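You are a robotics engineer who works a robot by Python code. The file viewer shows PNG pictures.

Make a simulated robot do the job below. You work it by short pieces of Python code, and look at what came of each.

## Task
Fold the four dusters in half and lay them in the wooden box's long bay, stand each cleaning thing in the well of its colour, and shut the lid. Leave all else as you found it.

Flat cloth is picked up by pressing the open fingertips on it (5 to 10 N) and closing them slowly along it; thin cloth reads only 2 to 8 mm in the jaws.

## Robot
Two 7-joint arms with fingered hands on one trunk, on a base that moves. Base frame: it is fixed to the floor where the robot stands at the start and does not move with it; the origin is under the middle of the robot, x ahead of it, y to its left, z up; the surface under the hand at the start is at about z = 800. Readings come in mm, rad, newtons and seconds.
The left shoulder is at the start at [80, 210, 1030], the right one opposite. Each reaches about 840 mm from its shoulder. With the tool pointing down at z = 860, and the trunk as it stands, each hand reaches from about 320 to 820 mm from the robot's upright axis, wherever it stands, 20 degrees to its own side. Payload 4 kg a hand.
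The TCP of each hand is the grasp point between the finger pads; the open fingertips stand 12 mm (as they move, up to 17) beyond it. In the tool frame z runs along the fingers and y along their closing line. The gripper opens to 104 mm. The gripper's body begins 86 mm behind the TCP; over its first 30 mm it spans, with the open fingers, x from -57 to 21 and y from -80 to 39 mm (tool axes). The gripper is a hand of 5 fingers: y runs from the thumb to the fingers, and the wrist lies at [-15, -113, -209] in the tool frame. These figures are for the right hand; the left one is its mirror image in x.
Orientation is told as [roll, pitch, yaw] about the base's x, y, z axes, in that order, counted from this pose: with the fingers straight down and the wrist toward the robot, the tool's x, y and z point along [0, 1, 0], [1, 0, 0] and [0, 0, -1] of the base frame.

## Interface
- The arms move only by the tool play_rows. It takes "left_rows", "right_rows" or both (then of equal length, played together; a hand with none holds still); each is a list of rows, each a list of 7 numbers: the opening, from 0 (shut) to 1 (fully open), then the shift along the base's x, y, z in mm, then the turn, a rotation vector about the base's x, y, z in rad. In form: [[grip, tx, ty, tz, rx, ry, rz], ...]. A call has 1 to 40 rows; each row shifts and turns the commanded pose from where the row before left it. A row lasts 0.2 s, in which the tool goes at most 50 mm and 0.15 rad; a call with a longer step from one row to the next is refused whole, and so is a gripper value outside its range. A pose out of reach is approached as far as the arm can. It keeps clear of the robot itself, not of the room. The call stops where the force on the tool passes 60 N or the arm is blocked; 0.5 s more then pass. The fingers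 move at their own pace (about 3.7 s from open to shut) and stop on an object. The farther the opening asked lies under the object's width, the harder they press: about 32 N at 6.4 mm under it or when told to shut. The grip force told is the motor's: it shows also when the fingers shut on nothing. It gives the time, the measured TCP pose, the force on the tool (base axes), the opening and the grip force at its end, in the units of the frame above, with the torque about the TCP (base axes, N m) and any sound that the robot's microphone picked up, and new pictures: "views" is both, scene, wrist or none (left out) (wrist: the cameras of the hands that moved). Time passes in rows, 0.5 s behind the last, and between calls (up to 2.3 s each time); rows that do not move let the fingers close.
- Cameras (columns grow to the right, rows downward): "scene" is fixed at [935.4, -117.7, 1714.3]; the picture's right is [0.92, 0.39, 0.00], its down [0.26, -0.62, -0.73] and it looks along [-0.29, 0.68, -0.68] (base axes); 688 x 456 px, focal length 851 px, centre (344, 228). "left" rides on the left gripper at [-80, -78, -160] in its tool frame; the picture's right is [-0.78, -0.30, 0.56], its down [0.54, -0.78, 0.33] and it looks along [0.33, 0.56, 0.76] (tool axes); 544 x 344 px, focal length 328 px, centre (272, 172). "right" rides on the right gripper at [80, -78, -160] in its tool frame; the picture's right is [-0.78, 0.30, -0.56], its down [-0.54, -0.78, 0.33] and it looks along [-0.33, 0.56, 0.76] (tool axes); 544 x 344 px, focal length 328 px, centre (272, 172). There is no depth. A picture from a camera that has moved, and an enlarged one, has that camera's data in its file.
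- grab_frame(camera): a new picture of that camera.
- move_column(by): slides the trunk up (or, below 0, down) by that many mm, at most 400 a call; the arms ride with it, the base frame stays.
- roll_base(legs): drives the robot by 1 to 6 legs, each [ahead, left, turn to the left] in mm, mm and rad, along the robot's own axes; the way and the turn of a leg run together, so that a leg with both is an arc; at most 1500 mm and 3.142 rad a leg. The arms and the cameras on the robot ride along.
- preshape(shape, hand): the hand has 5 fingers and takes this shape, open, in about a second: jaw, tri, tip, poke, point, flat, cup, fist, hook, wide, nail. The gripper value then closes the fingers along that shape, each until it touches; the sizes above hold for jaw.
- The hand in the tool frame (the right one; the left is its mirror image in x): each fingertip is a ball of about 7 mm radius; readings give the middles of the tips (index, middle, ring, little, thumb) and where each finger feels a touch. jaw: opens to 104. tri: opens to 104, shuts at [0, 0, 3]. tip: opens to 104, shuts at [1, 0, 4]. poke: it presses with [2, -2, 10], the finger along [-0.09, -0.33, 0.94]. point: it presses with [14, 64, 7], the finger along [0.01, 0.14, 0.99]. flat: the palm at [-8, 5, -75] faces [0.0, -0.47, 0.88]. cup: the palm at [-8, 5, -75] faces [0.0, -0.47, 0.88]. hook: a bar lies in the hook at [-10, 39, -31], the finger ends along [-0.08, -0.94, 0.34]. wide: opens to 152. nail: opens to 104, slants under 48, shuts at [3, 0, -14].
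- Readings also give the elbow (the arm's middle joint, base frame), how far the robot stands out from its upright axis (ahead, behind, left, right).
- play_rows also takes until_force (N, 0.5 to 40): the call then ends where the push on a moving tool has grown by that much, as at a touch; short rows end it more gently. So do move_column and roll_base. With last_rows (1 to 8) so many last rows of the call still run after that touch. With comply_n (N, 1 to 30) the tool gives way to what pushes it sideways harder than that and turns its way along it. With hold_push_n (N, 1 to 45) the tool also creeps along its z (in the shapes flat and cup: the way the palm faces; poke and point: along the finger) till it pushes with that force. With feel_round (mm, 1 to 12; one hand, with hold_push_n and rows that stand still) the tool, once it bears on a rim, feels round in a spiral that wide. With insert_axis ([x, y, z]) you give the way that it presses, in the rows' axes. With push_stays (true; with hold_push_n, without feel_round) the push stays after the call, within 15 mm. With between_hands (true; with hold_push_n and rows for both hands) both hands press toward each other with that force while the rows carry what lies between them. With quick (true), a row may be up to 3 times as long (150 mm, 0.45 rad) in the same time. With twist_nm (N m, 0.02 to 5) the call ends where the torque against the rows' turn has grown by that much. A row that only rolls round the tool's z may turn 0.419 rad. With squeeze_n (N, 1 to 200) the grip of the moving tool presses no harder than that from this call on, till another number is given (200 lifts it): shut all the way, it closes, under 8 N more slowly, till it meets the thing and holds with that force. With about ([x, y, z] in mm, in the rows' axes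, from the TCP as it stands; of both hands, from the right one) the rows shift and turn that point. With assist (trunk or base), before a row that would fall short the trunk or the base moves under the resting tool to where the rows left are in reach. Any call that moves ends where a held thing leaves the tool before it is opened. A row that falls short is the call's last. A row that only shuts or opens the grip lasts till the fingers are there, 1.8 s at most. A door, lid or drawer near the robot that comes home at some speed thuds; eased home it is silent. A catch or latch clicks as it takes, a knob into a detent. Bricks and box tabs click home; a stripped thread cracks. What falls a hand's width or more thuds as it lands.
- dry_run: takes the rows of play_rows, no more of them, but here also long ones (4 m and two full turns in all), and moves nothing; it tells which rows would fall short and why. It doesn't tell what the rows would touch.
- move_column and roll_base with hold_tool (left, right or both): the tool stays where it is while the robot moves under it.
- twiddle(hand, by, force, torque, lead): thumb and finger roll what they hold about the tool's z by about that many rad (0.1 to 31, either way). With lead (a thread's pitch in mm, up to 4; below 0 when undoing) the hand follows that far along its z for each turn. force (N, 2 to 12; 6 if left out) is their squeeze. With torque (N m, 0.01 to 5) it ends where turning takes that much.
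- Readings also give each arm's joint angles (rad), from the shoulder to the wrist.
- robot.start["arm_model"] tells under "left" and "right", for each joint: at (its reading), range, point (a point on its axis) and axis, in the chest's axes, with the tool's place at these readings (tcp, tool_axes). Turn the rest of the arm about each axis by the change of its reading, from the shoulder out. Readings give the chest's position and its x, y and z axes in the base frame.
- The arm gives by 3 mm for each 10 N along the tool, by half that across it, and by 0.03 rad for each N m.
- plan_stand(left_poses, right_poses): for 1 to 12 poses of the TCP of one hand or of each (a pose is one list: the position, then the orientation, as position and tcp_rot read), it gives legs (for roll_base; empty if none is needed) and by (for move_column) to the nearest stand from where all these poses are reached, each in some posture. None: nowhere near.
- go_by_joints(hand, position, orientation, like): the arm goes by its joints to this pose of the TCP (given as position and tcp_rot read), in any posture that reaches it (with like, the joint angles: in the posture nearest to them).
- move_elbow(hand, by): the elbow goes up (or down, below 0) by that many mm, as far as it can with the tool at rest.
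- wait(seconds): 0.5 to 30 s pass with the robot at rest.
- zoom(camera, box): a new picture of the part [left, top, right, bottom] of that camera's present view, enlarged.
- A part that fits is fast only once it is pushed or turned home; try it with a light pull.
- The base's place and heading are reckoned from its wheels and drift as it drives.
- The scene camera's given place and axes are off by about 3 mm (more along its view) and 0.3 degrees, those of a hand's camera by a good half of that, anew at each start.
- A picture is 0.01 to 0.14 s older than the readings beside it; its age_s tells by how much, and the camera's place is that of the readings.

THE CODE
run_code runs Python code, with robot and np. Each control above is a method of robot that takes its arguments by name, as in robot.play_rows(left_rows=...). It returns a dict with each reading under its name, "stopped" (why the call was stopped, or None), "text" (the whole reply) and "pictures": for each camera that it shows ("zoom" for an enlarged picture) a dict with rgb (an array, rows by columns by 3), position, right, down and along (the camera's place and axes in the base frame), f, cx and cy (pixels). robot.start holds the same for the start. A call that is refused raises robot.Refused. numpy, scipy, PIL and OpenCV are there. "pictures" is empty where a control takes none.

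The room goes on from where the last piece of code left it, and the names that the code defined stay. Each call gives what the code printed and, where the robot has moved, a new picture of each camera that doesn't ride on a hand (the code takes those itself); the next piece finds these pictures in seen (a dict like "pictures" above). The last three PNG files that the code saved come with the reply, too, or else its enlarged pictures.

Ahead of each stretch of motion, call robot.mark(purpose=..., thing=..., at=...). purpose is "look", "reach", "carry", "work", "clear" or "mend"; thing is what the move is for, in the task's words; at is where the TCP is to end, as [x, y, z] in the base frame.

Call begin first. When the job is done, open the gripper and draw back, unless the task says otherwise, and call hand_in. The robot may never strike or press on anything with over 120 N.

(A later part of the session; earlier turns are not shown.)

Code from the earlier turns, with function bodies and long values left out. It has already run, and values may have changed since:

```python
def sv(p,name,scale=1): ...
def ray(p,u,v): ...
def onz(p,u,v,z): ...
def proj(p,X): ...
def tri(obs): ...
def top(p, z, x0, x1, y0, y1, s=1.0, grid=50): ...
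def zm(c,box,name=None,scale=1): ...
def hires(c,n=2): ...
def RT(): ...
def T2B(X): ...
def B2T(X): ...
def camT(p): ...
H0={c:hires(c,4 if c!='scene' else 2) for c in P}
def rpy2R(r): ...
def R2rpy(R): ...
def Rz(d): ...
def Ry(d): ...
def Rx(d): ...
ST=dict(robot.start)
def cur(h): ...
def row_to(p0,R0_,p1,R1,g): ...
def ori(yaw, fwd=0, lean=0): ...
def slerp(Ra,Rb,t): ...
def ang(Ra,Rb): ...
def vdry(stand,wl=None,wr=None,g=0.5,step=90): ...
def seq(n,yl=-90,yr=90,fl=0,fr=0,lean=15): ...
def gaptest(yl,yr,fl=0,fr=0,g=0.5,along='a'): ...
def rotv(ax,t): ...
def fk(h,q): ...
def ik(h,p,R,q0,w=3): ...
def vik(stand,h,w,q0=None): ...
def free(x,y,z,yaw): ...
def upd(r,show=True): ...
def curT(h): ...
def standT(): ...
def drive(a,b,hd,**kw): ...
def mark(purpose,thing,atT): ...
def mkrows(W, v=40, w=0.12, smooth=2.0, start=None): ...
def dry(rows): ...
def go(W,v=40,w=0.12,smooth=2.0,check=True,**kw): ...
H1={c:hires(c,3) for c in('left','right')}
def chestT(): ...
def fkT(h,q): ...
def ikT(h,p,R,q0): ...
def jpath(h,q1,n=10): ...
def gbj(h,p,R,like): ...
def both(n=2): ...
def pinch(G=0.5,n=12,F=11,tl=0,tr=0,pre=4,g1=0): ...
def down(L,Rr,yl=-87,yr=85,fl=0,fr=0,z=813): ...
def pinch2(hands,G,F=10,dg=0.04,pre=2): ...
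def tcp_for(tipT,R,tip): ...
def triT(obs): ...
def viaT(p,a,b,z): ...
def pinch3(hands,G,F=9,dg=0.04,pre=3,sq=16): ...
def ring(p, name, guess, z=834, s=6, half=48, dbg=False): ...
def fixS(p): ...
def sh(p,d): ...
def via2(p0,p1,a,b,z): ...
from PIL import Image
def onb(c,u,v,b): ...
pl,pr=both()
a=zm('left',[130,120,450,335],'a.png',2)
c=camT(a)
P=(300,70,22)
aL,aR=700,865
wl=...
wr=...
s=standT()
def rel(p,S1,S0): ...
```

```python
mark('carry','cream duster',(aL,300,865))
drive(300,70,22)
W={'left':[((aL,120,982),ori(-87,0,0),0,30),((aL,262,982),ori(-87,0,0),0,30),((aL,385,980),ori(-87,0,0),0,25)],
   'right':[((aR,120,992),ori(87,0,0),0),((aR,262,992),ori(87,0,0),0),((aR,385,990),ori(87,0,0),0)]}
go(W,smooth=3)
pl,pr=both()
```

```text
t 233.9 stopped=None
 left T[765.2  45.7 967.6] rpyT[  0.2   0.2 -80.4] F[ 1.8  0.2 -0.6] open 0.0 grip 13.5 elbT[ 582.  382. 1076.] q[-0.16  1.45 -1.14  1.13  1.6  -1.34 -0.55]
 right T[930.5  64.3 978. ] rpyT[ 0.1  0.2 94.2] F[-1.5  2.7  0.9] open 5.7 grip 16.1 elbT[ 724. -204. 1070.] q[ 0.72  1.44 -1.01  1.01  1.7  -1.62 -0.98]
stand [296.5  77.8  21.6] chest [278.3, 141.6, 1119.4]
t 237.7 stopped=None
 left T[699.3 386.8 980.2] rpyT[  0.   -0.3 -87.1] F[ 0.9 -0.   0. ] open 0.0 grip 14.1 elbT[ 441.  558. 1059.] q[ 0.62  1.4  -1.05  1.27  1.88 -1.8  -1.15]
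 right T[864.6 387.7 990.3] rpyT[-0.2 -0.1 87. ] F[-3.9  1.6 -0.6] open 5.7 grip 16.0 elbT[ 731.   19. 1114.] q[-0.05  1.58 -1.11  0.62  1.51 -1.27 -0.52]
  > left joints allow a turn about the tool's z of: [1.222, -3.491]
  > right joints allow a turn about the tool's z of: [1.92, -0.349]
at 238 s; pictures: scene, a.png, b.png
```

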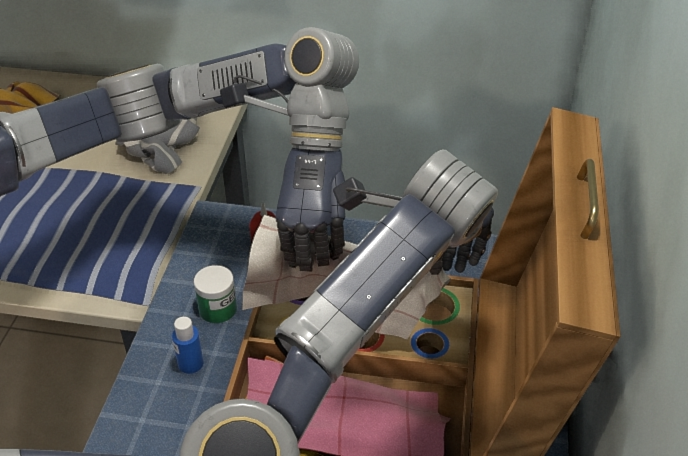

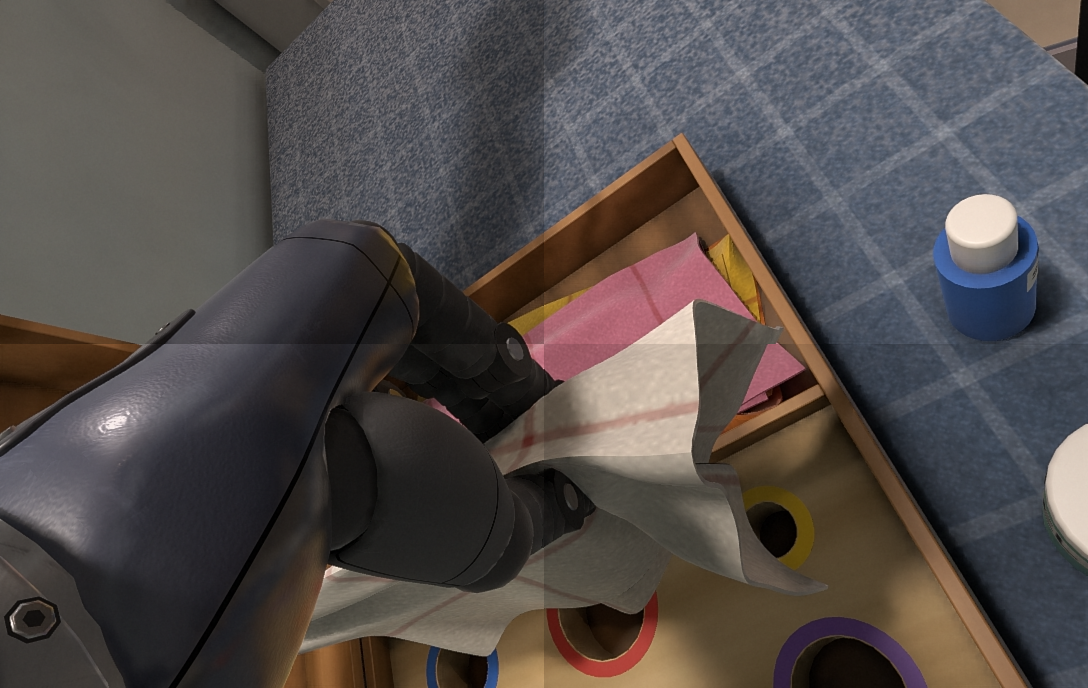

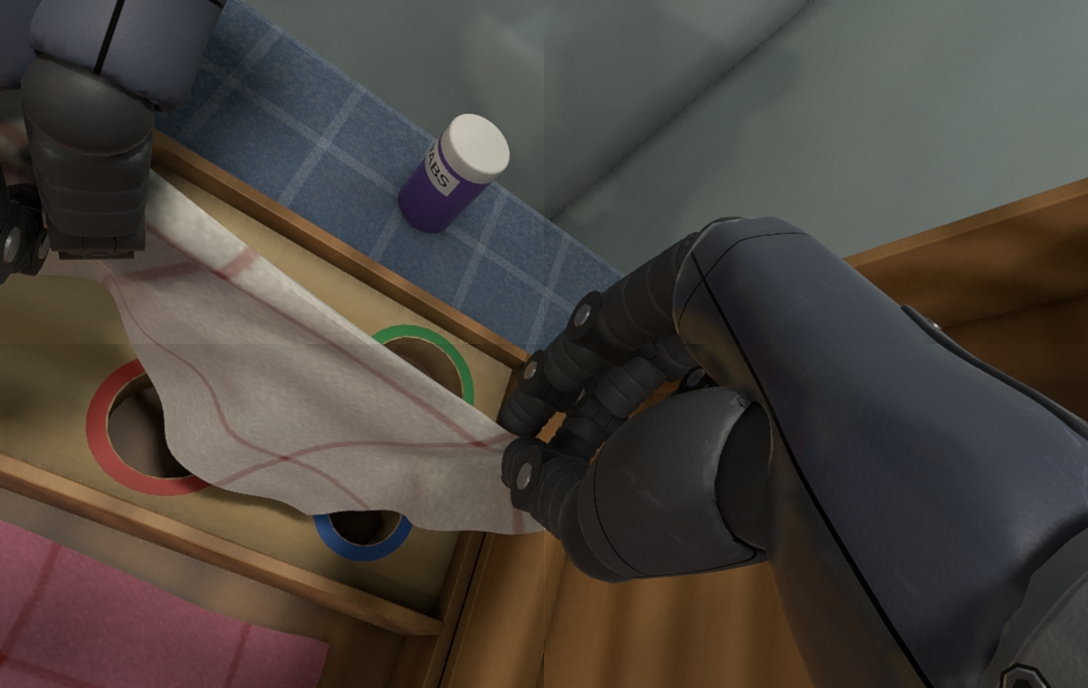

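```python
H2={'left':pl,'right':pr}
cl,cr=camT(pl),camT(pr)
for nme,g in [('yellow',(686,398)),('purple',(684,466)),('red',(778,400)),('blue',(870,402)),('green',(869,470))]:
    print(nme,ring(cl,nme,g),ring(cr,nme,g))
for u,v in [(680,133),(845,385),(1030,685),(678,146),(823,388)]: print((u,v),onz(cl,u,v,850).round(1))
for u,v in [(526,365),(441,622),(0,458),(160,131)]: print((u,v),onz(cr,u,v,850).round(1))
for u,v in [(783,329),(829,587)]: print((u,v),[onz(cl,u,v,z).round(1) for z in (900,880,865)])
ps=hires('scene',2);sv(ps,'c.png')
```

```text
yellow [6.8331e+02 3.9463e+02 1.9360e+01 5.3000e-01] None
purple [6.8219e+02 4.6305e+02 2.8000e+01 5.2000e-01] None
red [7.7566e+02 3.9636e+02 3.0940e+01 5.4000e-01] [7.7369e+02 3.9992e+02 3.0510e+01 4.8000e-01]
blue [8.7285e+02 3.9617e+02 2.0090e+01 4.4000e-01] [8.6475e+02 3.9663e+02 2.0240e+01 4.5000e-01]
green None [8.6654e+02 4.6995e+02 3.5390e+01 5.2000e-01]
(680, 133) [630.1 179.  850. ]
(845, 385) [624.  356.3 850. ]
(1030, 685) [622.9 474.8 850. ]
(678, 146) [634.6 186.5 850. ]
(823, 388) [632.3 353.2 850. ]
(526, 365) [917.5 508.  850. ]
(441, 622) [917.1 362.8 850. ]
(0, 458) [732.6 358.8 850. ]
(160, 131) [701.5 514.1 850. ]
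(783, 329) [array([631.3, 343.8, 900. ]), array([632.6, 334. , 880. ]), array([633.6, 326.7, 865. ])]
(829, 587) [array([658.6, 432.6, 900. ]), array([662.2, 430.2, 880. ]), array([664.9, 428.4, 865. ])]
at 238 s; pictures: c.png
```

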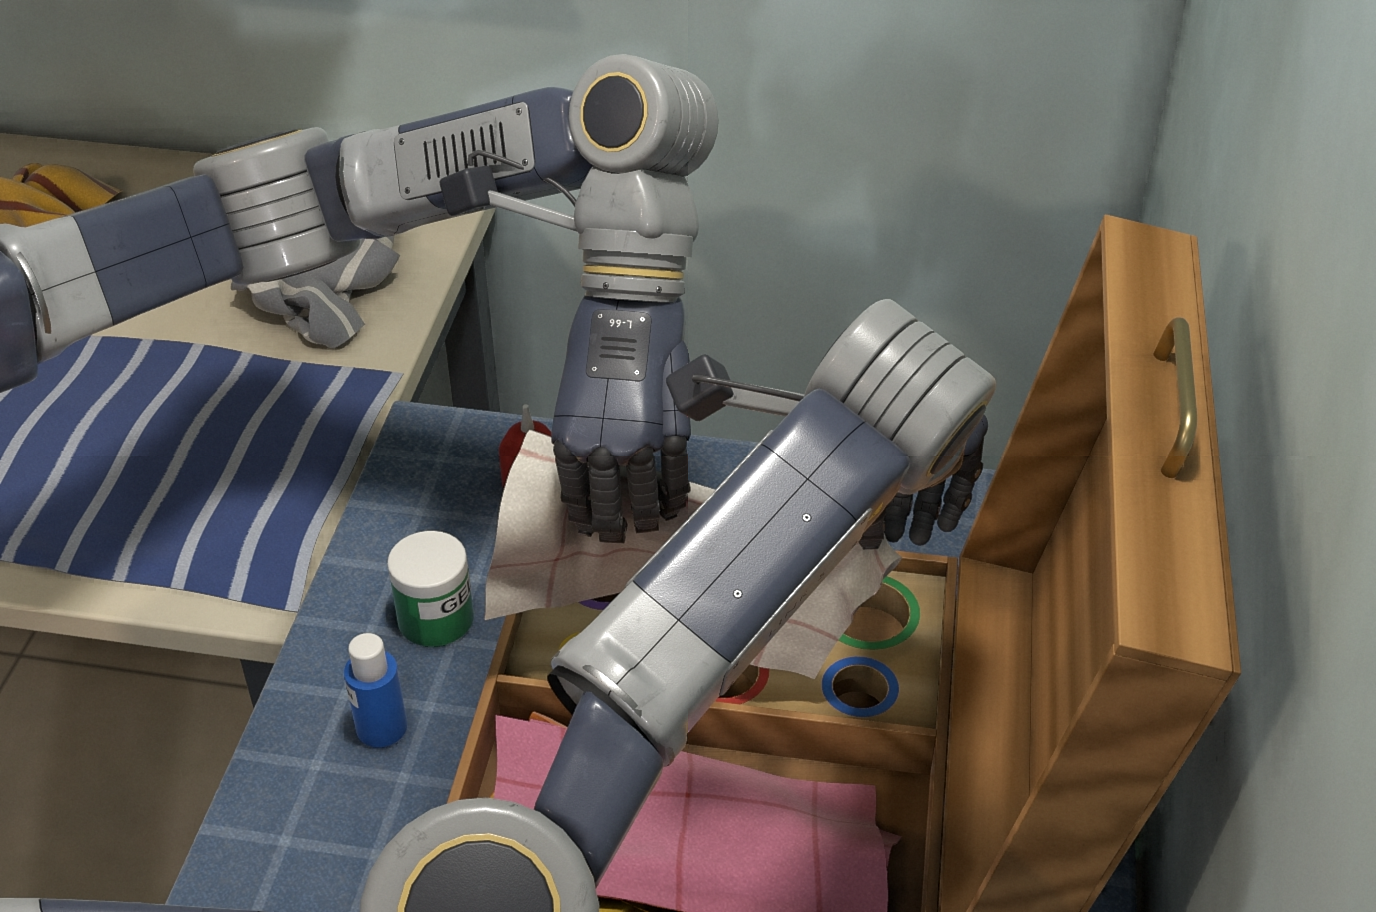

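```python
print(triT([(pl,783,329),(fixS(ps),486,619)]))
W={'left':[((714,428,968),ori(-92,0,-3),0,16),((716,425,925),ori(-92,0,-6),0,14),((714,380,900),ori(-90,0,-12),0,12),((708,300,878),ori(-88,0,-18),0,12),((703,252,864),ori(-87,0,-22),0,10),((702,238,853),ori(-87,0,-22),0,7)],
   'right':[((877,405,980),ori(83,4,-8),0),((879,405,936),ori(83,5,-10),0),((878,365,908),ori(84,5,-12),0),((873,288,884),ori(85,5,-15),0),((868,241,866),ori(86,5,-16),0),((867,228,853),ori(86,5,-16),0)]}
for l,r in zip(W['left'],W['right']): print(np.linalg.norm(np.array(l[0])-r[0]).round(1),end=' ')
rows=mkrows(W);print(len(rows['left_rows']),dry(rows))
vik((*standT(),90),'right',[(x[0],x[1]) for x in W['right']],ST['right_joint angles'])
```

```text
(array([634.2, 350.1, 910.6]), array([3.7, 3.7]))
165.1 164.6 164.9 165.5 165.4 165.3 27 every row is in reach
  right [877 405 980] q [-0.06  1.42 -0.83  0.73  1.19 -1.17 -0.49] err 0.0 elb [ 721.   22. 1060.] wr [ 864.  263. 1171.] ext 547
  right [879 405 936] q [-0.04  1.29 -0.81  0.79  1.14 -1.09 -0.52] err 0.0 elb [ 715.   12. 1025.] wr [ 862.  256. 1121.] ext 539
  right [878 365 908] q [ 0.12  1.18 -0.89  0.97  1.21 -1.05 -0.55] err 0.0 elb [716. -36. 995.] wr [ 863.  210. 1088.] ext 512
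  right [873 288 884] q [ 0.41  1.05 -1.    1.23  1.3  -1.04 -0.62] err 0.0 elb [ 702. -114.  961.] wr [ 860.  124. 1056.] ext 468
  right [868 241 866] q [ 0.57  0.98 -1.05  1.33  1.36 -1.05 -0.72] err 0.0 elb [ 683. -153.  943.] wr [ 857.   74. 1035.] ext 448
  right [867 228 853] q [ 0.62  0.94 -1.07  1.34  1.36 -1.05 -0.76] err 0.0 elb [ 673. -162.  935.] wr [ 856.   61. 1022.] ext 445
at 238 s; pictures: scene
```

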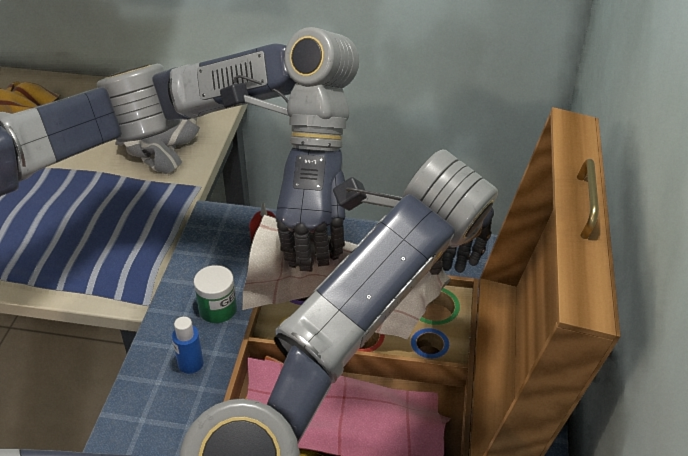

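```python
mark('carry','cream duster',(703,256,865))
W={'left':[((714,432,965),ori(-92,0,-3),0,16),((716,432,915),ori(-92,0,-6),0,14),((716,415,888),ori(-91,0,-10),0,12),((712,340,880),ori(-89,0,-16),0,12),((706,285,874),ori(-88,0,-20),0,12),((703,256,865),ori(-87,0,-22),0,9)],
   'right':[((876.5,405,977),ori(83,4,-8),0),((878.5,405,926),ori(83,5,-10),0),((879,392,898),ori(83,5,-11),0),((876,325,887),ori(85,5,-14),0),((870.5,272,878),ori(85,5,-16),0),((867.5,245,867),ori(86,5,-16),0)]}
go(W)
pl,pr=both()
```

```text
t 243.6 stopped=None
 left T[703.5 254.9 865. ] rpyT[  1.1  22.1 -86.9] F[ 2.1 -1.4  1.2] open 0.0 grip 13.9 elbT[ 511.  496. 1038.] q[ 0.29  1.31 -1.34  1.49  1.45 -1.57 -0.75]
 right T[867.3 242.8 867.6] rpyT[ -3.9 -16.5  85.9] F[-0.5  1.6 -2.1] open 5.7 grip 16.0 elbT[ 695. -172.  966.] q[ 0.63  1.06 -1.2   1.36  1.46 -0.96 -0.68]
  > left joints allow a turn about the tool's z of: [1.571, -3.491]
  > right joints allow a turn about the tool's z of: [1.571, -2.094]
at 244 s; pictures: scene, a.png, b.png
```

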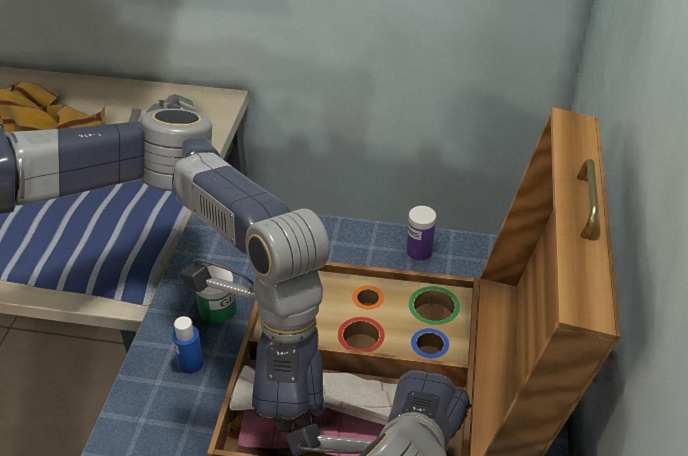

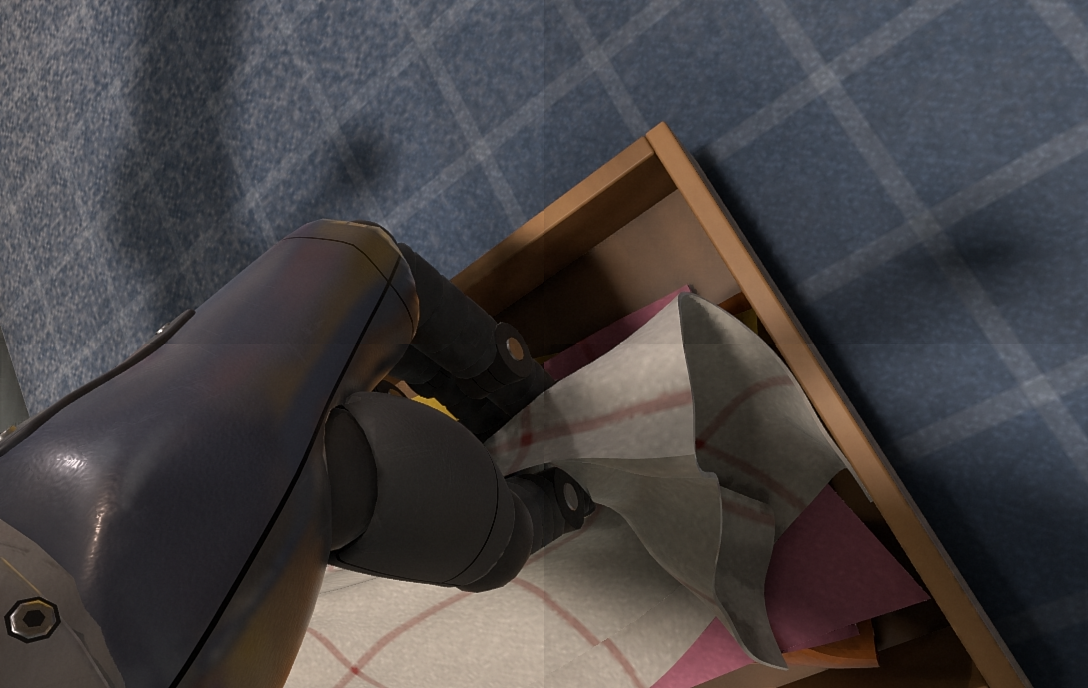

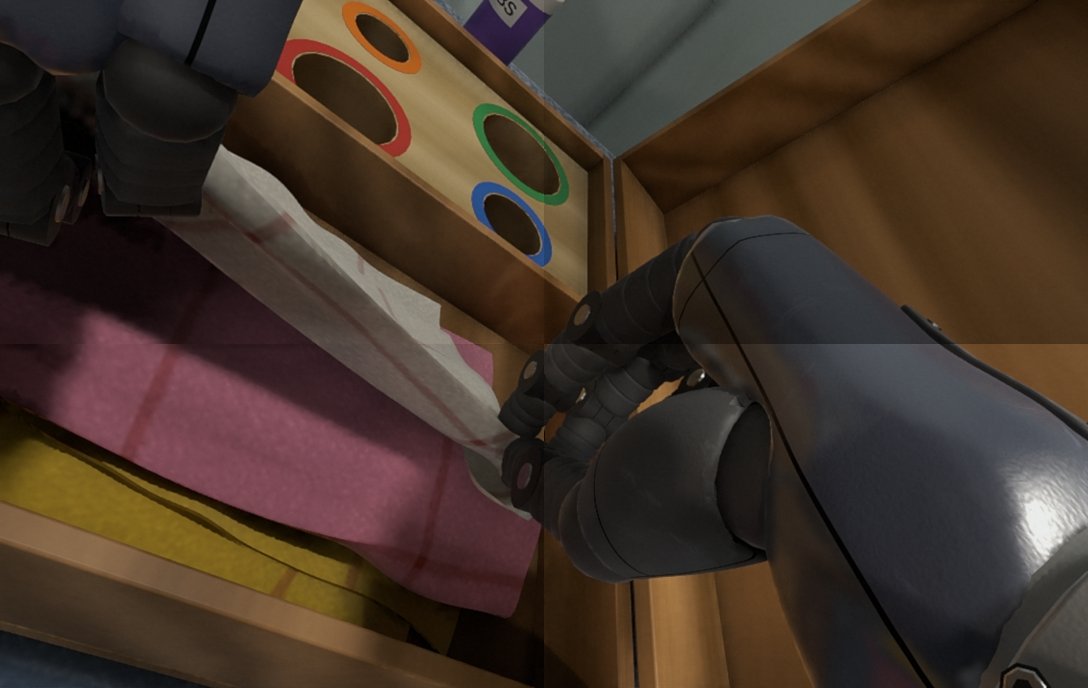

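```python
cl,cr=camT(pl),camT(pr)
for u,v in [(787,668),(720,620),(652,688),(872,500),(930,600),(683,293),(355,670),(600,643),(700,443)]: print((u,v),[onz(cl,u,v,z).round() for z in (820,840,860,880)])
for u,v in [(440,303),(440,328),(492,352),(515,615),(310,215),(532,518)]: print((u,v),[onz(cr,u,v,z).round() for z in (820,830,840)])
ps=hires('scene',2);Image.fromarray(ps['rgb'][660:,400:1000]).resize((1200,504)).save('c.png')
```

```text
(787, 668) [array([685., 342., 820.]), array([679., 335., 840.]), array([673., 328., 860.]), array([667., 321., 880.])]
(720, 620) [array([697., 322., 820.]), array([690., 317., 840.]), array([683., 311., 860.]), array([676., 306., 880.])]
(652, 688) [array([730., 334., 820.]), array([720., 328., 840.]), array([710., 321., 860.]), array([700., 315., 880.])]
(872, 500) [array([636., 306., 820.]), array([635., 302., 840.]), array([633., 298., 860.]), array([632., 294., 880.])]
(930, 600) [array([637., 337., 820.]), array([635., 331., 840.]), array([634., 324., 860.]), array([632., 317., 880.])]
(683, 293) [array([654., 222., 820.]), array([651., 226., 840.]), array([648., 229., 860.]), array([645., 233., 880.])]
(355, 670) [array([852., 288., 820.]), array([831., 286., 840.]), array([810., 284., 860.]), array([789., 281., 880.])]
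(600, 643) [array([741., 315., 820.]), array([730., 310., 840.]), array([719., 305., 860.]), array([708., 301., 880.])]
(700, 443) [array([674., 268., 820.]), array([669., 268., 840.]), array([664., 267., 860.]), array([660., 267., 880.])]
(440, 303) [array([848., 340., 820.]), array([843., 328., 830.]), array([839., 316., 840.])]
(440, 328) [array([851., 327., 820.]), array([846., 315., 830.]), array([841., 304., 840.])]
(492, 352) [array([878., 332., 820.]), array([871., 320., 830.]), array([865., 309., 840.])]
(515, 615) [array([903., 225., 820.]), array([895., 220., 830.]), array([888., 214., 840.])]
(310, 215) [array([786., 341., 820.]), array([785., 329., 830.]), array([784., 317., 840.])]
(532, 518) [array([907., 263., 820.]), array([899., 256., 830.]), array([891., 248., 840.])]
at 244 s; pictures: c.png
```

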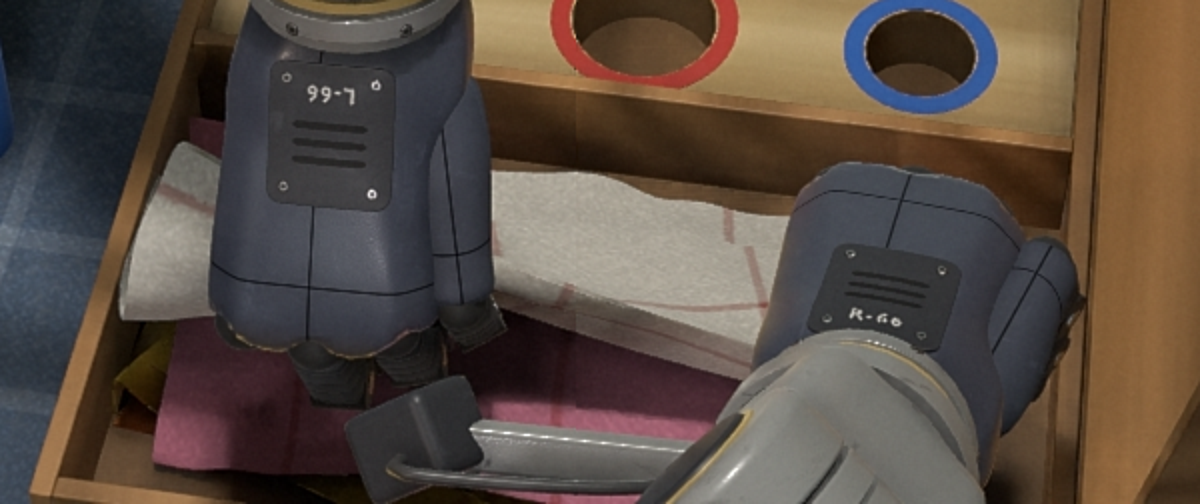

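```python
mark('carry','cream duster',(706,239,846))
RLf,RRf=ori(-87,0,-25),ori(86,5,-18)
go({'left':[((705,246,857),ori(-87,0,-24),0,6),((706,239,846),RLf,0,5)],'right':[((869,232,857),RRf,0),((870,224,847),RRf,0)]},smooth=1)
mark('clear','cream duster',(706,238,905))
W={'left':[((706,244,848),RLf,0.26,0.9),((706,243,865),RLf,0.3,6),((706,238,905),ori(-87,0,-20),0.3,14)],
   'right':[((870,229,849),RRf,0.26),((869,228,866),RRf,0.3),((866,222,906),ori(86,5,-15),0.3)]}
go(W,smooth=1)
pl,pr=both()
```

```text
t 245.6 stopped=None
 left T[706.3 239.4 846. ] rpyT[  1.8  25.  -86.4] F[ 2.6 -0.4  0.5] open 0.0 grip 14.1 elbT[ 522.  482. 1037.] q[ 0.23  1.3  -1.4   1.47  1.4  -1.53 -0.7 ]
 right T[870.3 224.6 846.3] rpyT[ -3.4 -17.9  85.8] F[-2.6  2.  -0.7] open 5.7 grip 16.0 elbT[ 679. -182.  948.] q[ 0.69  0.99 -1.2   1.35  1.48 -0.96 -0.78]
  > left joints allow a turn about the tool's z of: [1.571, -3.491]
  > right joints allow a turn about the tool's z of: [1.571, -2.269]
t 250.1 stopped=None
 left T[705.7 237.4 903.3] rpyT[  1.   20.  -86.9] F[-1.2 -0.5  0.8] open 30.8 grip 0.0 elbT[ 522.  489. 1056.] q[ 0.25  1.38 -1.27  1.48  1.52 -1.61 -0.71]
 right T[866.  221.6 905.9] rpyT[ -4.  -15.4  85.9] F[-0.   2.3 -2.1] open 30.8 grip 0.1 elbT[ 700. -186.  984.] q[ 0.68  1.13 -1.17  1.42  1.48 -1.04 -0.62]
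  > left joints allow a turn about the tool's z of: [1.745, -3.665]
  > right joints allow a turn about the tool's z of: [1.745, -2.269]
at 250 s; pictures: scene, a.png, b.png
```

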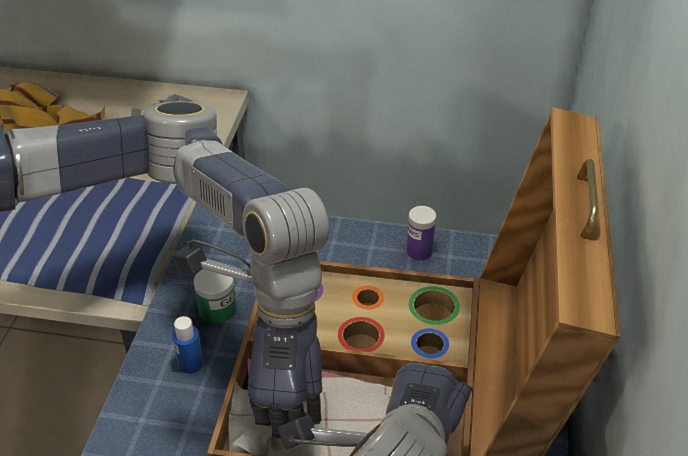

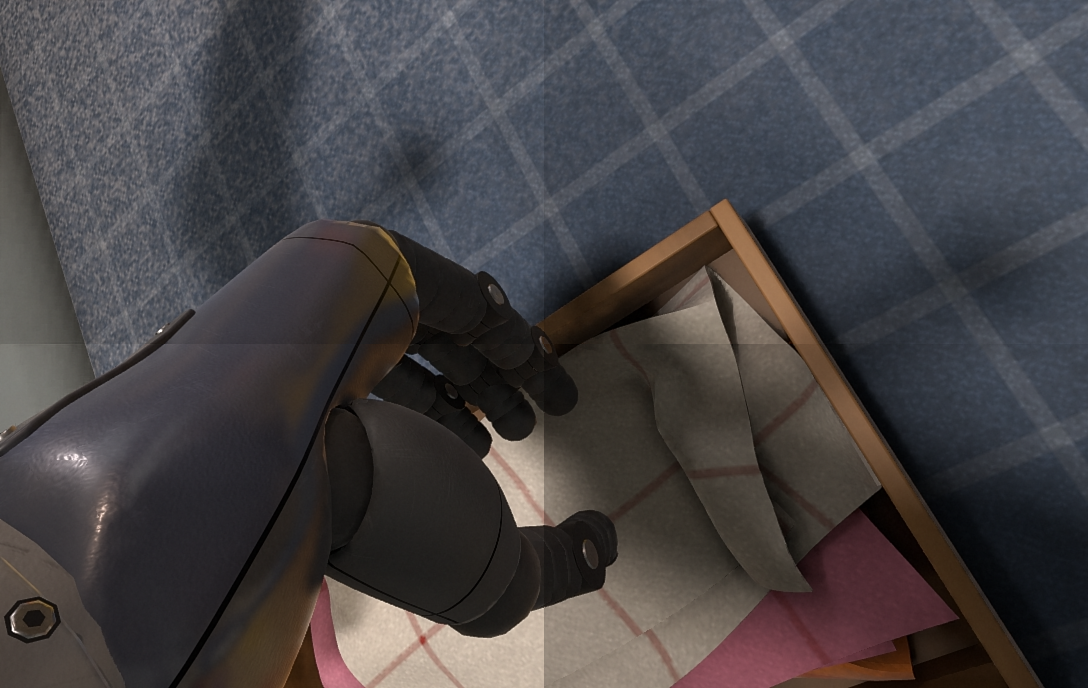

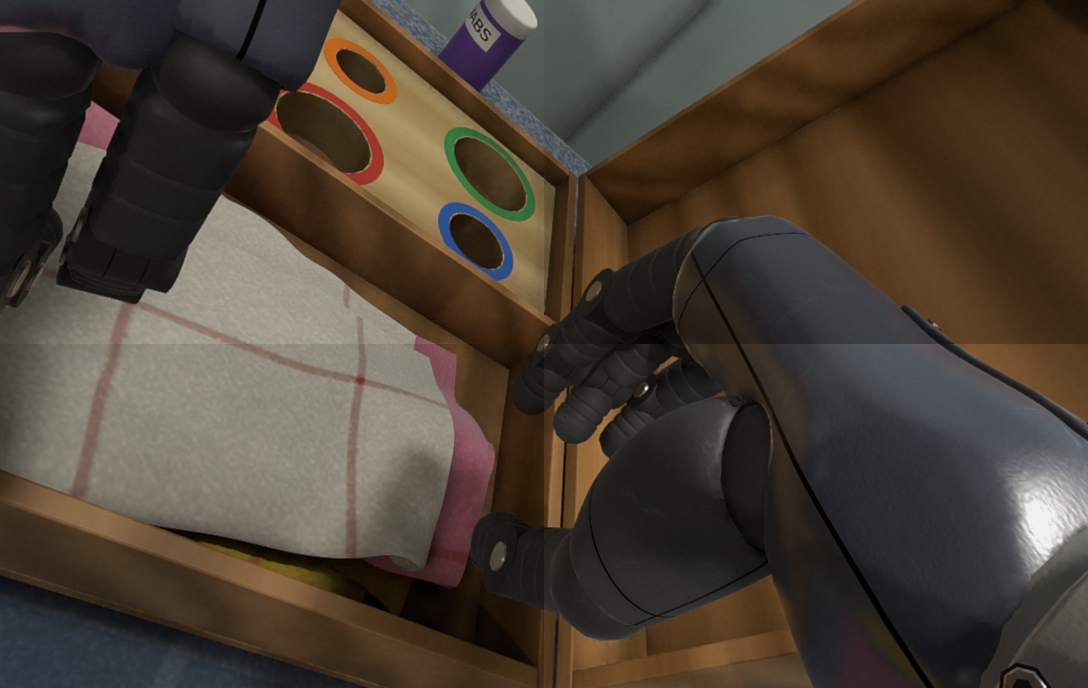

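```python
a=zm('left',[280,110,500,344],'a.png',2)
cl,cr=camT(pl),camT(pr)
ps=hires('scene',2)
im1=top(cl,830,600,940,170,380,2.8,25);im2=top(cr,830,600,940,170,380,2.8,25)
Image.fromarray(np.hstack([im1,im2])).save('b.png')
z=zm('scene',[200,340,400,456],'c.png',1.6)
```

```text
at 250 s; pictures: a.png, b.png, c.png
```

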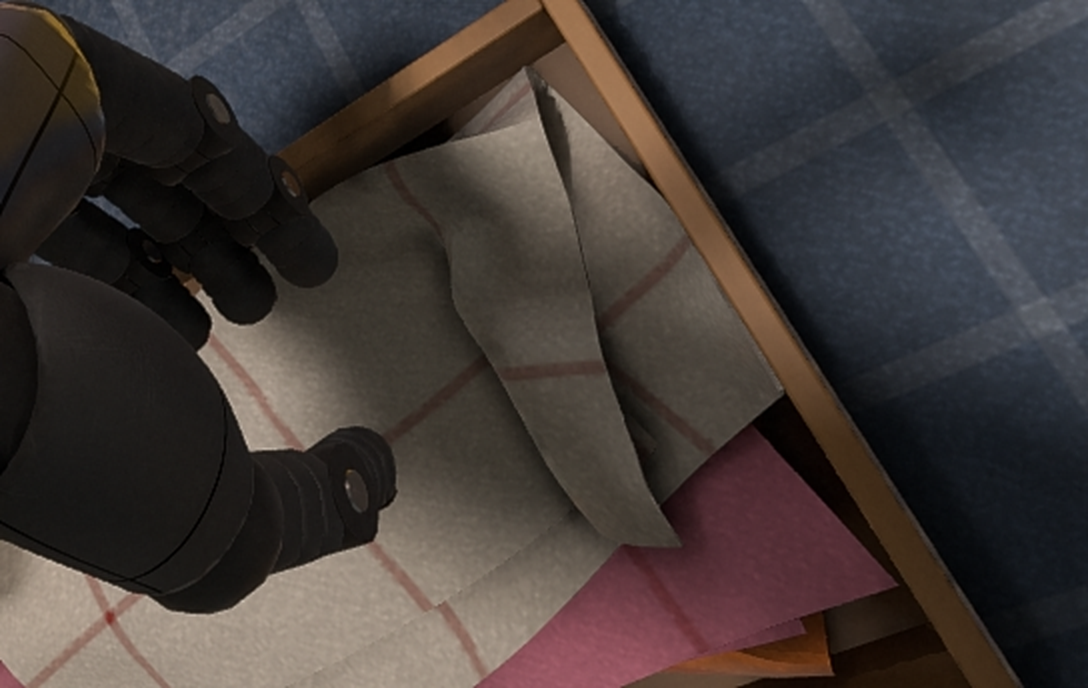

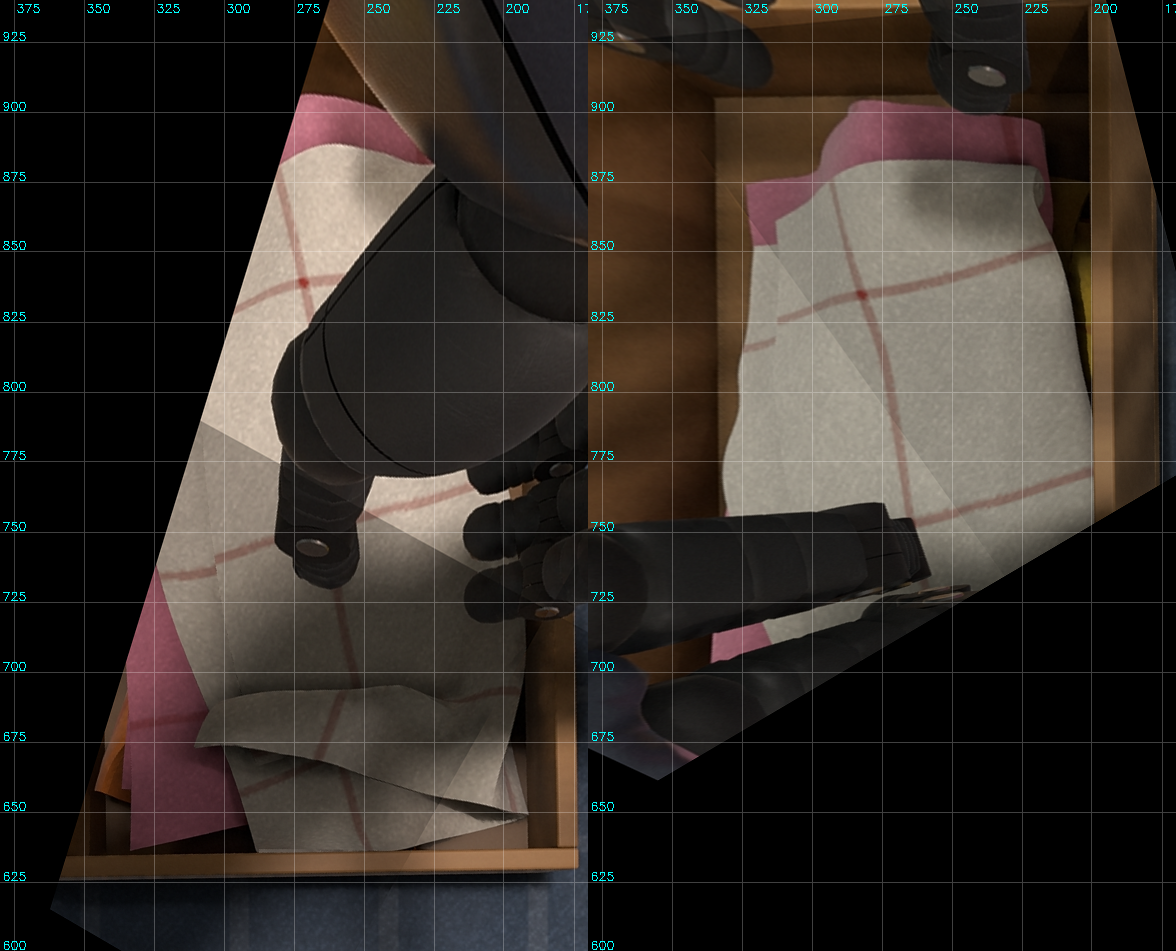

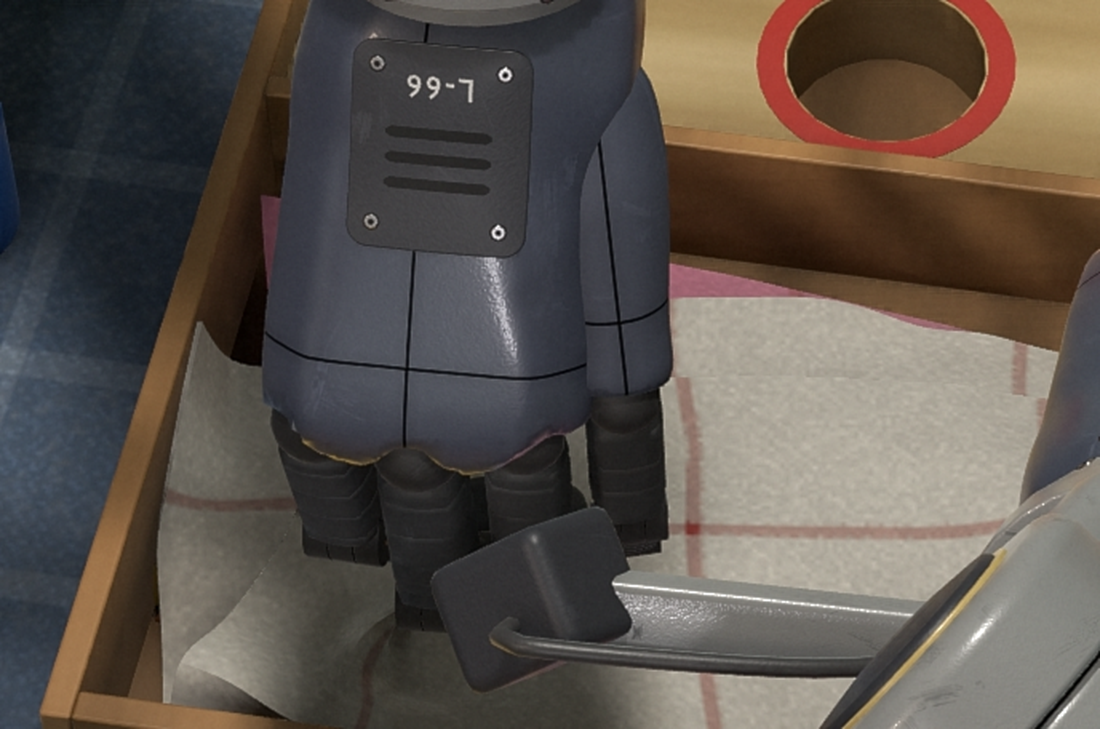

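```python
zs=fixS(z);s=1.6
print('far side crossing',triT([(pl,423,640),(pr,361,381)]))
print('mid side crossing',triT([(pr,127,303),(zs,693/s,528/s)]))
print('upper edge at mid line',triT([(pl,645,633),(zs,680/s,378/s)]))
print('lower near corner',triT([(pl,880,488),(zs,197/s,322/s)]))
print('lower side line end',triT([(pl,815,378),(zs,165/s,492/s)]))
print('crest near',triT([(pl,709,266),(zs,170/s,700/s)]),triT([(pl,715,298),(zs,180/s,660/s)]))
print('near cross on crest',triT([(pl,612,332),(zs,362/s,725/s)]))
# against the earlier left picture (other place) for the pink corner
print('pink corner',triT([(pl,958,622),(zs,262/s,196/s)]))
for u,v in [(810,591),(757,470),(690,473),(655,410),(680,468)]: print((u,v),[onz(cl,u,v,zz).round() for zz in (820,830,840,850)])
```

```text
far side crossing (array([829.9, 271.3, 841.8]), array([1.2, 1.2]))
mid side crossing (array([750. , 302.8, 773.7]), array([1.9, 1.9]))
upper edge at mid line (array([745.4, 308.1, 818.5]), array([3., 3.]))
lower near corner (array([637.6, 287.7, 843.3]), array([2.4, 2.4]))
lower side line end (array([639. , 248.3, 833.2]), array([3.6, 3.6]))
crest near (array([652.7, 195.8, 834.7]), array([5.9, 5.9])) (array([654.4, 206.5, 834.8]), array([3.6, 3.6]))
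near cross on crest (array([696.2, 197.7, 833.5]), array([4.5, 4.5]))
pink corner (array([639. , 336.8, 827.3]), array([2.2, 2.2]))
(810, 591) [array([676., 313., 820.]), array([674., 310., 830.]), array([672., 308., 840.]), array([670., 306., 850.])]
(757, 470) [array([671., 267., 820.]), array([669., 266., 830.]), array([668., 266., 840.]), array([666., 265., 850.])]
(690, 473) [array([695., 257., 820.]), array([692., 257., 830.]), array([689., 257., 840.]), array([686., 257., 850.])]
(655, 410) [array([695., 229., 820.]), array([693., 230., 830.]), array([690., 231., 840.]), array([687., 232., 850.])]
(680, 468) [array([697., 254., 820.]), array([695., 254., 830.]), array([692., 254., 840.]), array([689., 254., 850.])]
at 250 s; pictures: none, as the robot has not moved
```

```python
S0=H0['scene'];print(S0['rgb'].shape,S0['f'],S0['cx'],S0['cy'])
print({k:(v['rgb'].shape,camT(v)['position'].round()) for k,v in H0.items()},{k:(v['rgb'].shape,camT(v)['position'].round()) for k,v in H1.items()})
zb=zm('scene',[150,300,230,380],'a.png',1.5)
zp=zm('scene',[385,195,455,265],'b.png',1.5)
print(zb['rgb'].shape,zb['f'],zb['cx'],zb['cy'])
k=S0['rgb'].shape[1]//688
Image.fromarray(S0['rgb'][190*k:385*k,160*k:450*k]).resize((290*4,195*4),Image.LANCZOS).save('c.png')
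```

```text
(912, 1376, 3) 1701.8 688.0 456.0
{'scene': ((912, 1376, 3), array([ 887., -320., 1714.])), 'left': ((1376, 2176, 3), array([ 399.,  295., 1270.])), 'right': ((1376, 2176, 3), array([ 397.,   86., 1266.]))} {'left': ((1032, 1632, 3), array([ 533.,  274., 1360.])), 'right': ((1032, 1632, 3), array([ 595.,   75., 1355.]))}
(456, 688, 3) 4850.2 1221.8 -410.4
at 250 s; pictures: a.png, b.png, c.png
```

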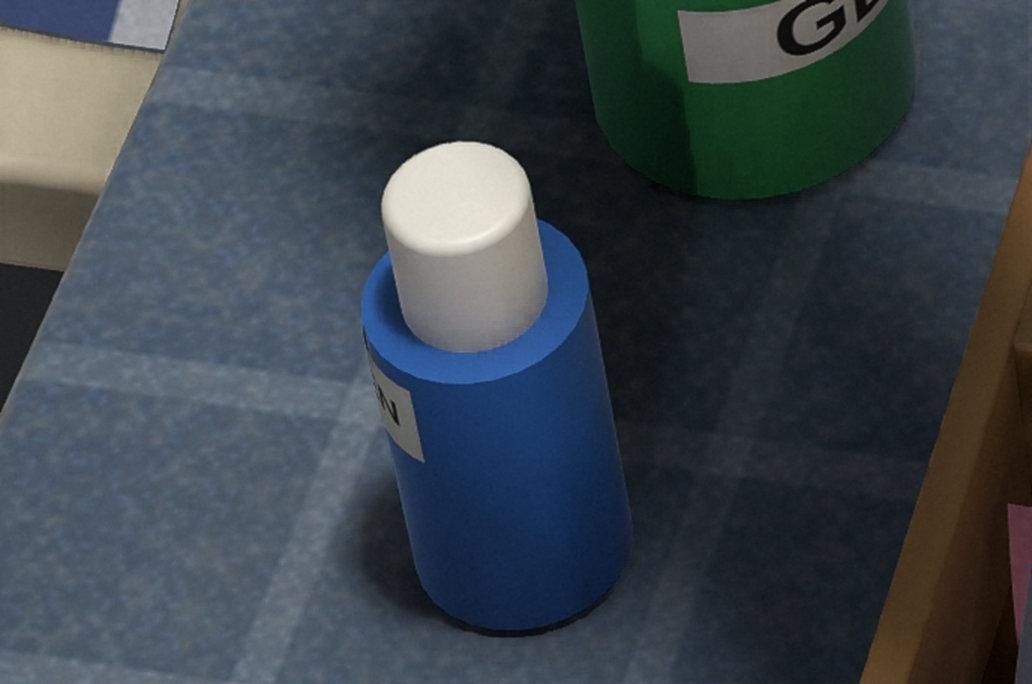

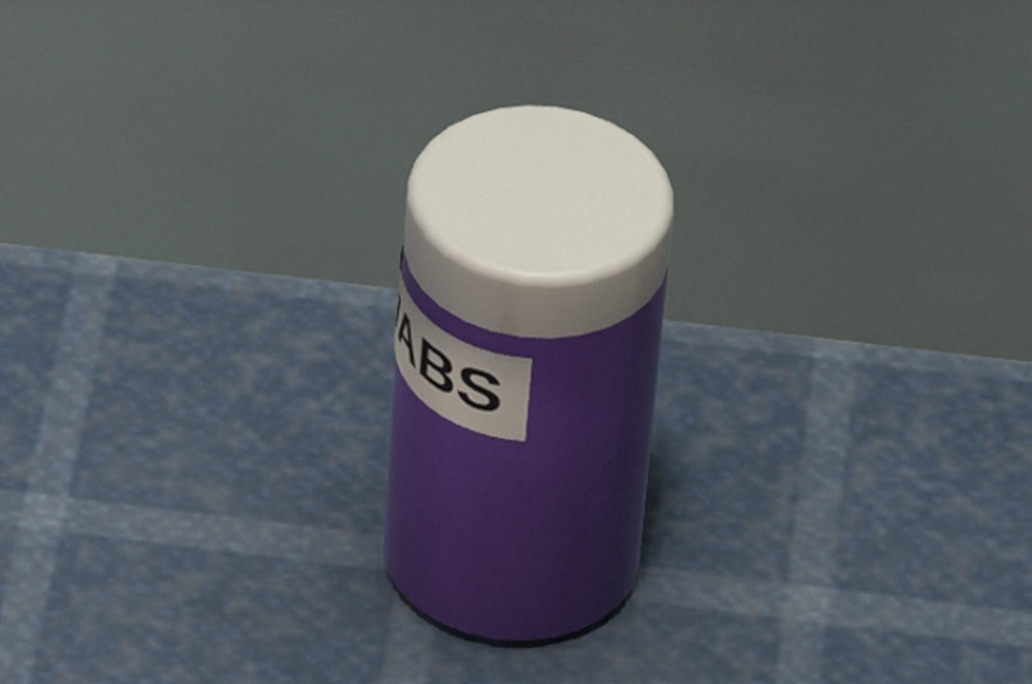

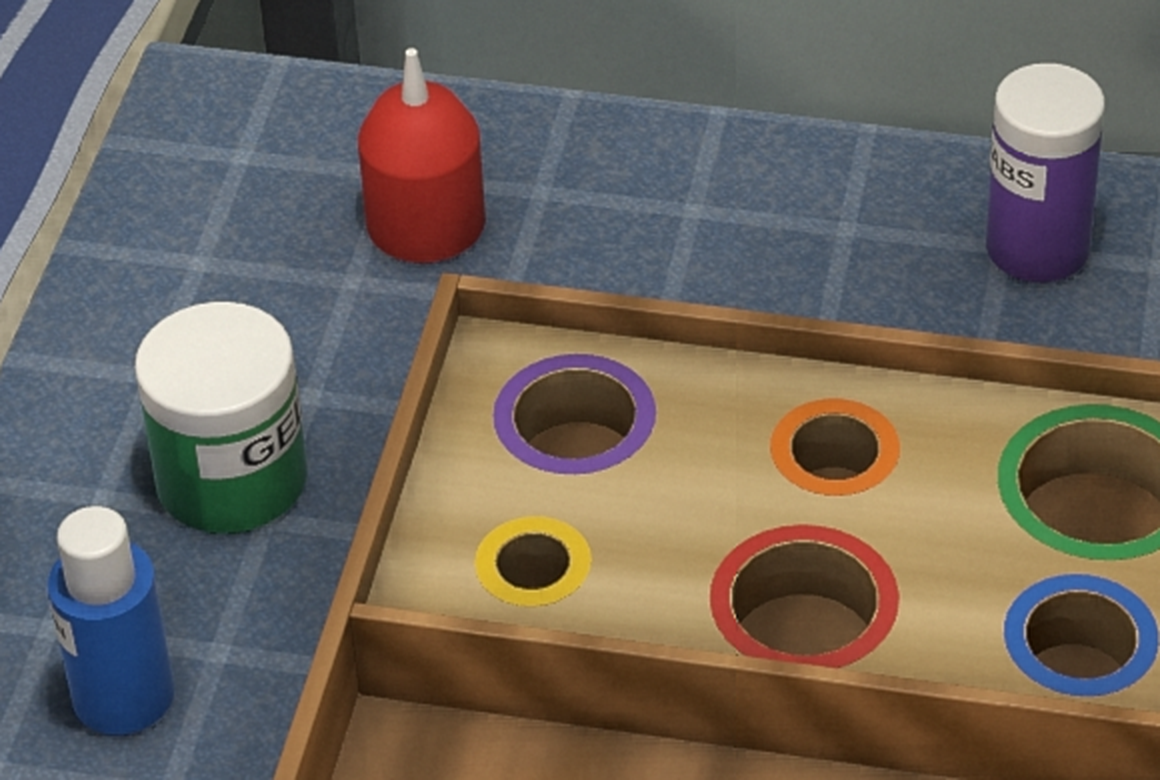

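```python
from scipy.optimize import least_squares
def circ(c,pts,z):
    X=np.array([onz(c,u,v,z) for u,v in pts])[:,:2]
    x=np.linalg.lstsq(np.c_[2*X,np.ones(len(X))],(X**2).sum(1),rcond=None)[0]
    return np.array([x[0],x[1],np.sqrt(x[2]+x[0]**2+x[1]**2)])
def height(c,pts,ab):
    f=lambda z: circ(c,pts,z[0])[:2]-ab
    z=least_squares(f,[860.]).x[0];return round(z,1),circ(c,pts,z).round(1)
sc=lambda pts,s,o=(0,0):[(o[0]+u/s,o[1]+v/s) for u,v in pts]
c=camT(fixS(zb))
b0=circ(c,sc([(420,585),(450,618),(510,631),(570,618),(610,588),(631,545)],1.5),802);print('blue base',b0.round(1))
print(' shoulder',height(c,sc([(362,305),(588,280),(460,383),(385,355),(555,345),(570,240),(385,255)],1.5),b0[:2]))
print(' cap',height(c,sc([(382,205),(531,190),(465,141),(455,252),(405,162),(515,160)],1.5),b0[:2]))
c=camT(fixS(zp))
b0=circ(c,sc([(386,560),(420,608),(470,632),(530,640),(600,618),(637,570)],1.5),802);print('purple base',b0.round(1))
print(' top',height(c,sc([(407,190),(673,200),(535,104),(540,280),(445,132),(640,140)],1.5),b0[:2]))
c=camT(fixS(S0));o=(320,380)
b0=circ(c,sc([(155,490),(180,518),(225,530),(270,519),(298,495),(306,470)],2,o),802);print('green base',b0.round(1))
print(' top',height(c,sc([(136,365),(294,355),(220,303),(212,418),(160,323),(275,322)],2,o),b0[:2]))
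b0=circ(c,sc([(366,225),(385,250),(425,262),(460,252),(480,232),(485,212)],2,o),802);print('red base',b0.round(1))
print(' shoulder',height(c,sc([(360,142),(380,168),(420,178),(460,168),(480,142)],2,o),b0[:2]))
def zon(c,u,v,ab):
    o_,d=ray(c,u,v);t=((np.array(ab)-o_[:2])@d[:2])/(d[:2]@d[:2]);return (o_+d*t).round(1)
print(' tip',zon(c,320+411/2,380+51/2,b0[:2]),'nozzle foot',zon(c,320+415/2,380+96/2,b0[:2]))
# hole radii
for n,pts in dict(purple=[(514,413),(637,413),(577,368),(574,459)],orange=[(792,446),(879,447),(836,413),(834,480)],red=[(732,597),(878,597),(806,540),(803,656)],blue=[(1026,634),(1138,635),(1083,590),(1081,679)],yellow=[(496,560),(571,561),(535,532),(532,590)]).items():
    print(n,circ(c,sc(pts,2,o),834).round(1))
cl2=camT(H2['left']);print('blue by left cam',circ(cl2,[(945,310),(962,331),(990,339),(1020,330),(1035,308)],802).round(1), onz(cl2,981,219,893).round(1))
cr2=camT(H2['right']);print('purple by right cam',circ(cr2,[(399,200),(405,221),(425,232),(445,228)],802).round(1), circ(cr2,[(448,130),(470,114),(500,127),(509,155),(490,173),(460,160)],880).round(1))
```

```text
blue base [560.6 336.4  17. ]
 shoulder (np.float64(862.6), array([560.9, 336.5,  16.7]))
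 cap (np.float64(885.3), array([560.9, 336.5,  10.8]))
purple base [837.4 603.1  19.8]
 top (np.float64(877.2), array([837.2, 603.1,  19.5]))
green base [568.1 437.9  26.9]
 top (np.float64(860.0), array([568.2, 438. ,  27. ]))
red base [605.1 575.1  22.6]
 shoulder (np.float64(845.3), array([606.1, 575.4,  22.6]))
 tip [605.  575.1 888.1] nozzle foot [605.1 575.1 865.8]
purple [689.8 459.1  21.4]
orange [781.5 459.9  15.3]
red [782.  392.2  24.4]
blue [873.9 393.1  18.5]
yellow [690.1 391.4  12.6]
blue by left cam [553.5 334.6  17.3] [555.7 339.8 893. ]
purple by right cam [832.6 603.   18.1] [832.  603.1  20.4]
at 250 s; pictures: none, as the robot has not moved
```

```python
o_,d=ray(cr2,555,218);print('room corner',(o_+d*(1052-o_[0])/d[0]).round());o_,d=ray(cr2,810,0);print((o_+d*(1052-o_[0])/d[0]).round())
mark('work','cream duster',(658,277,839))
R1=ori(-87,0,0)
W={'left':[((716,268,868),ori(-87,0,-5),0.3,16),((714,275,842),R1,0.3,9),((690,276,840),R1,0.3,7),((658,277,839),R1,0.3,7)]}
go(W,smooth=1.5)
pl=hires('left',2);sv(pl,'a.png')
```

```text
room corner [1052.  983.  493.]
[1052.  993.  921.]
t 253.8 stopped=None
 left T[658.2 277.2 839.1] rpyT[ -0.   -0.1 -86.9] F[-0.5 -1.5  0.6] open 30.8 grip 0.1 elbT[412. 527. 958.] q[ 0.64  1.02 -1.28  1.62  1.58 -1.51 -1.02]
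 right T[866.1 221.8 905.9] rpyT[ -4.  -15.4  85.9] F[-0.4  1.8 -1.6] open 30.8 grip 0.0 elbT[ 700. -186.  984.] q[ 0.68  1.13 -1.17  1.42  1.48 -1.04 -0.62]
  > left joints allow a turn about the tool's z of: [2.443, -2.094]
at 254 s; pictures: scene, a.png
```

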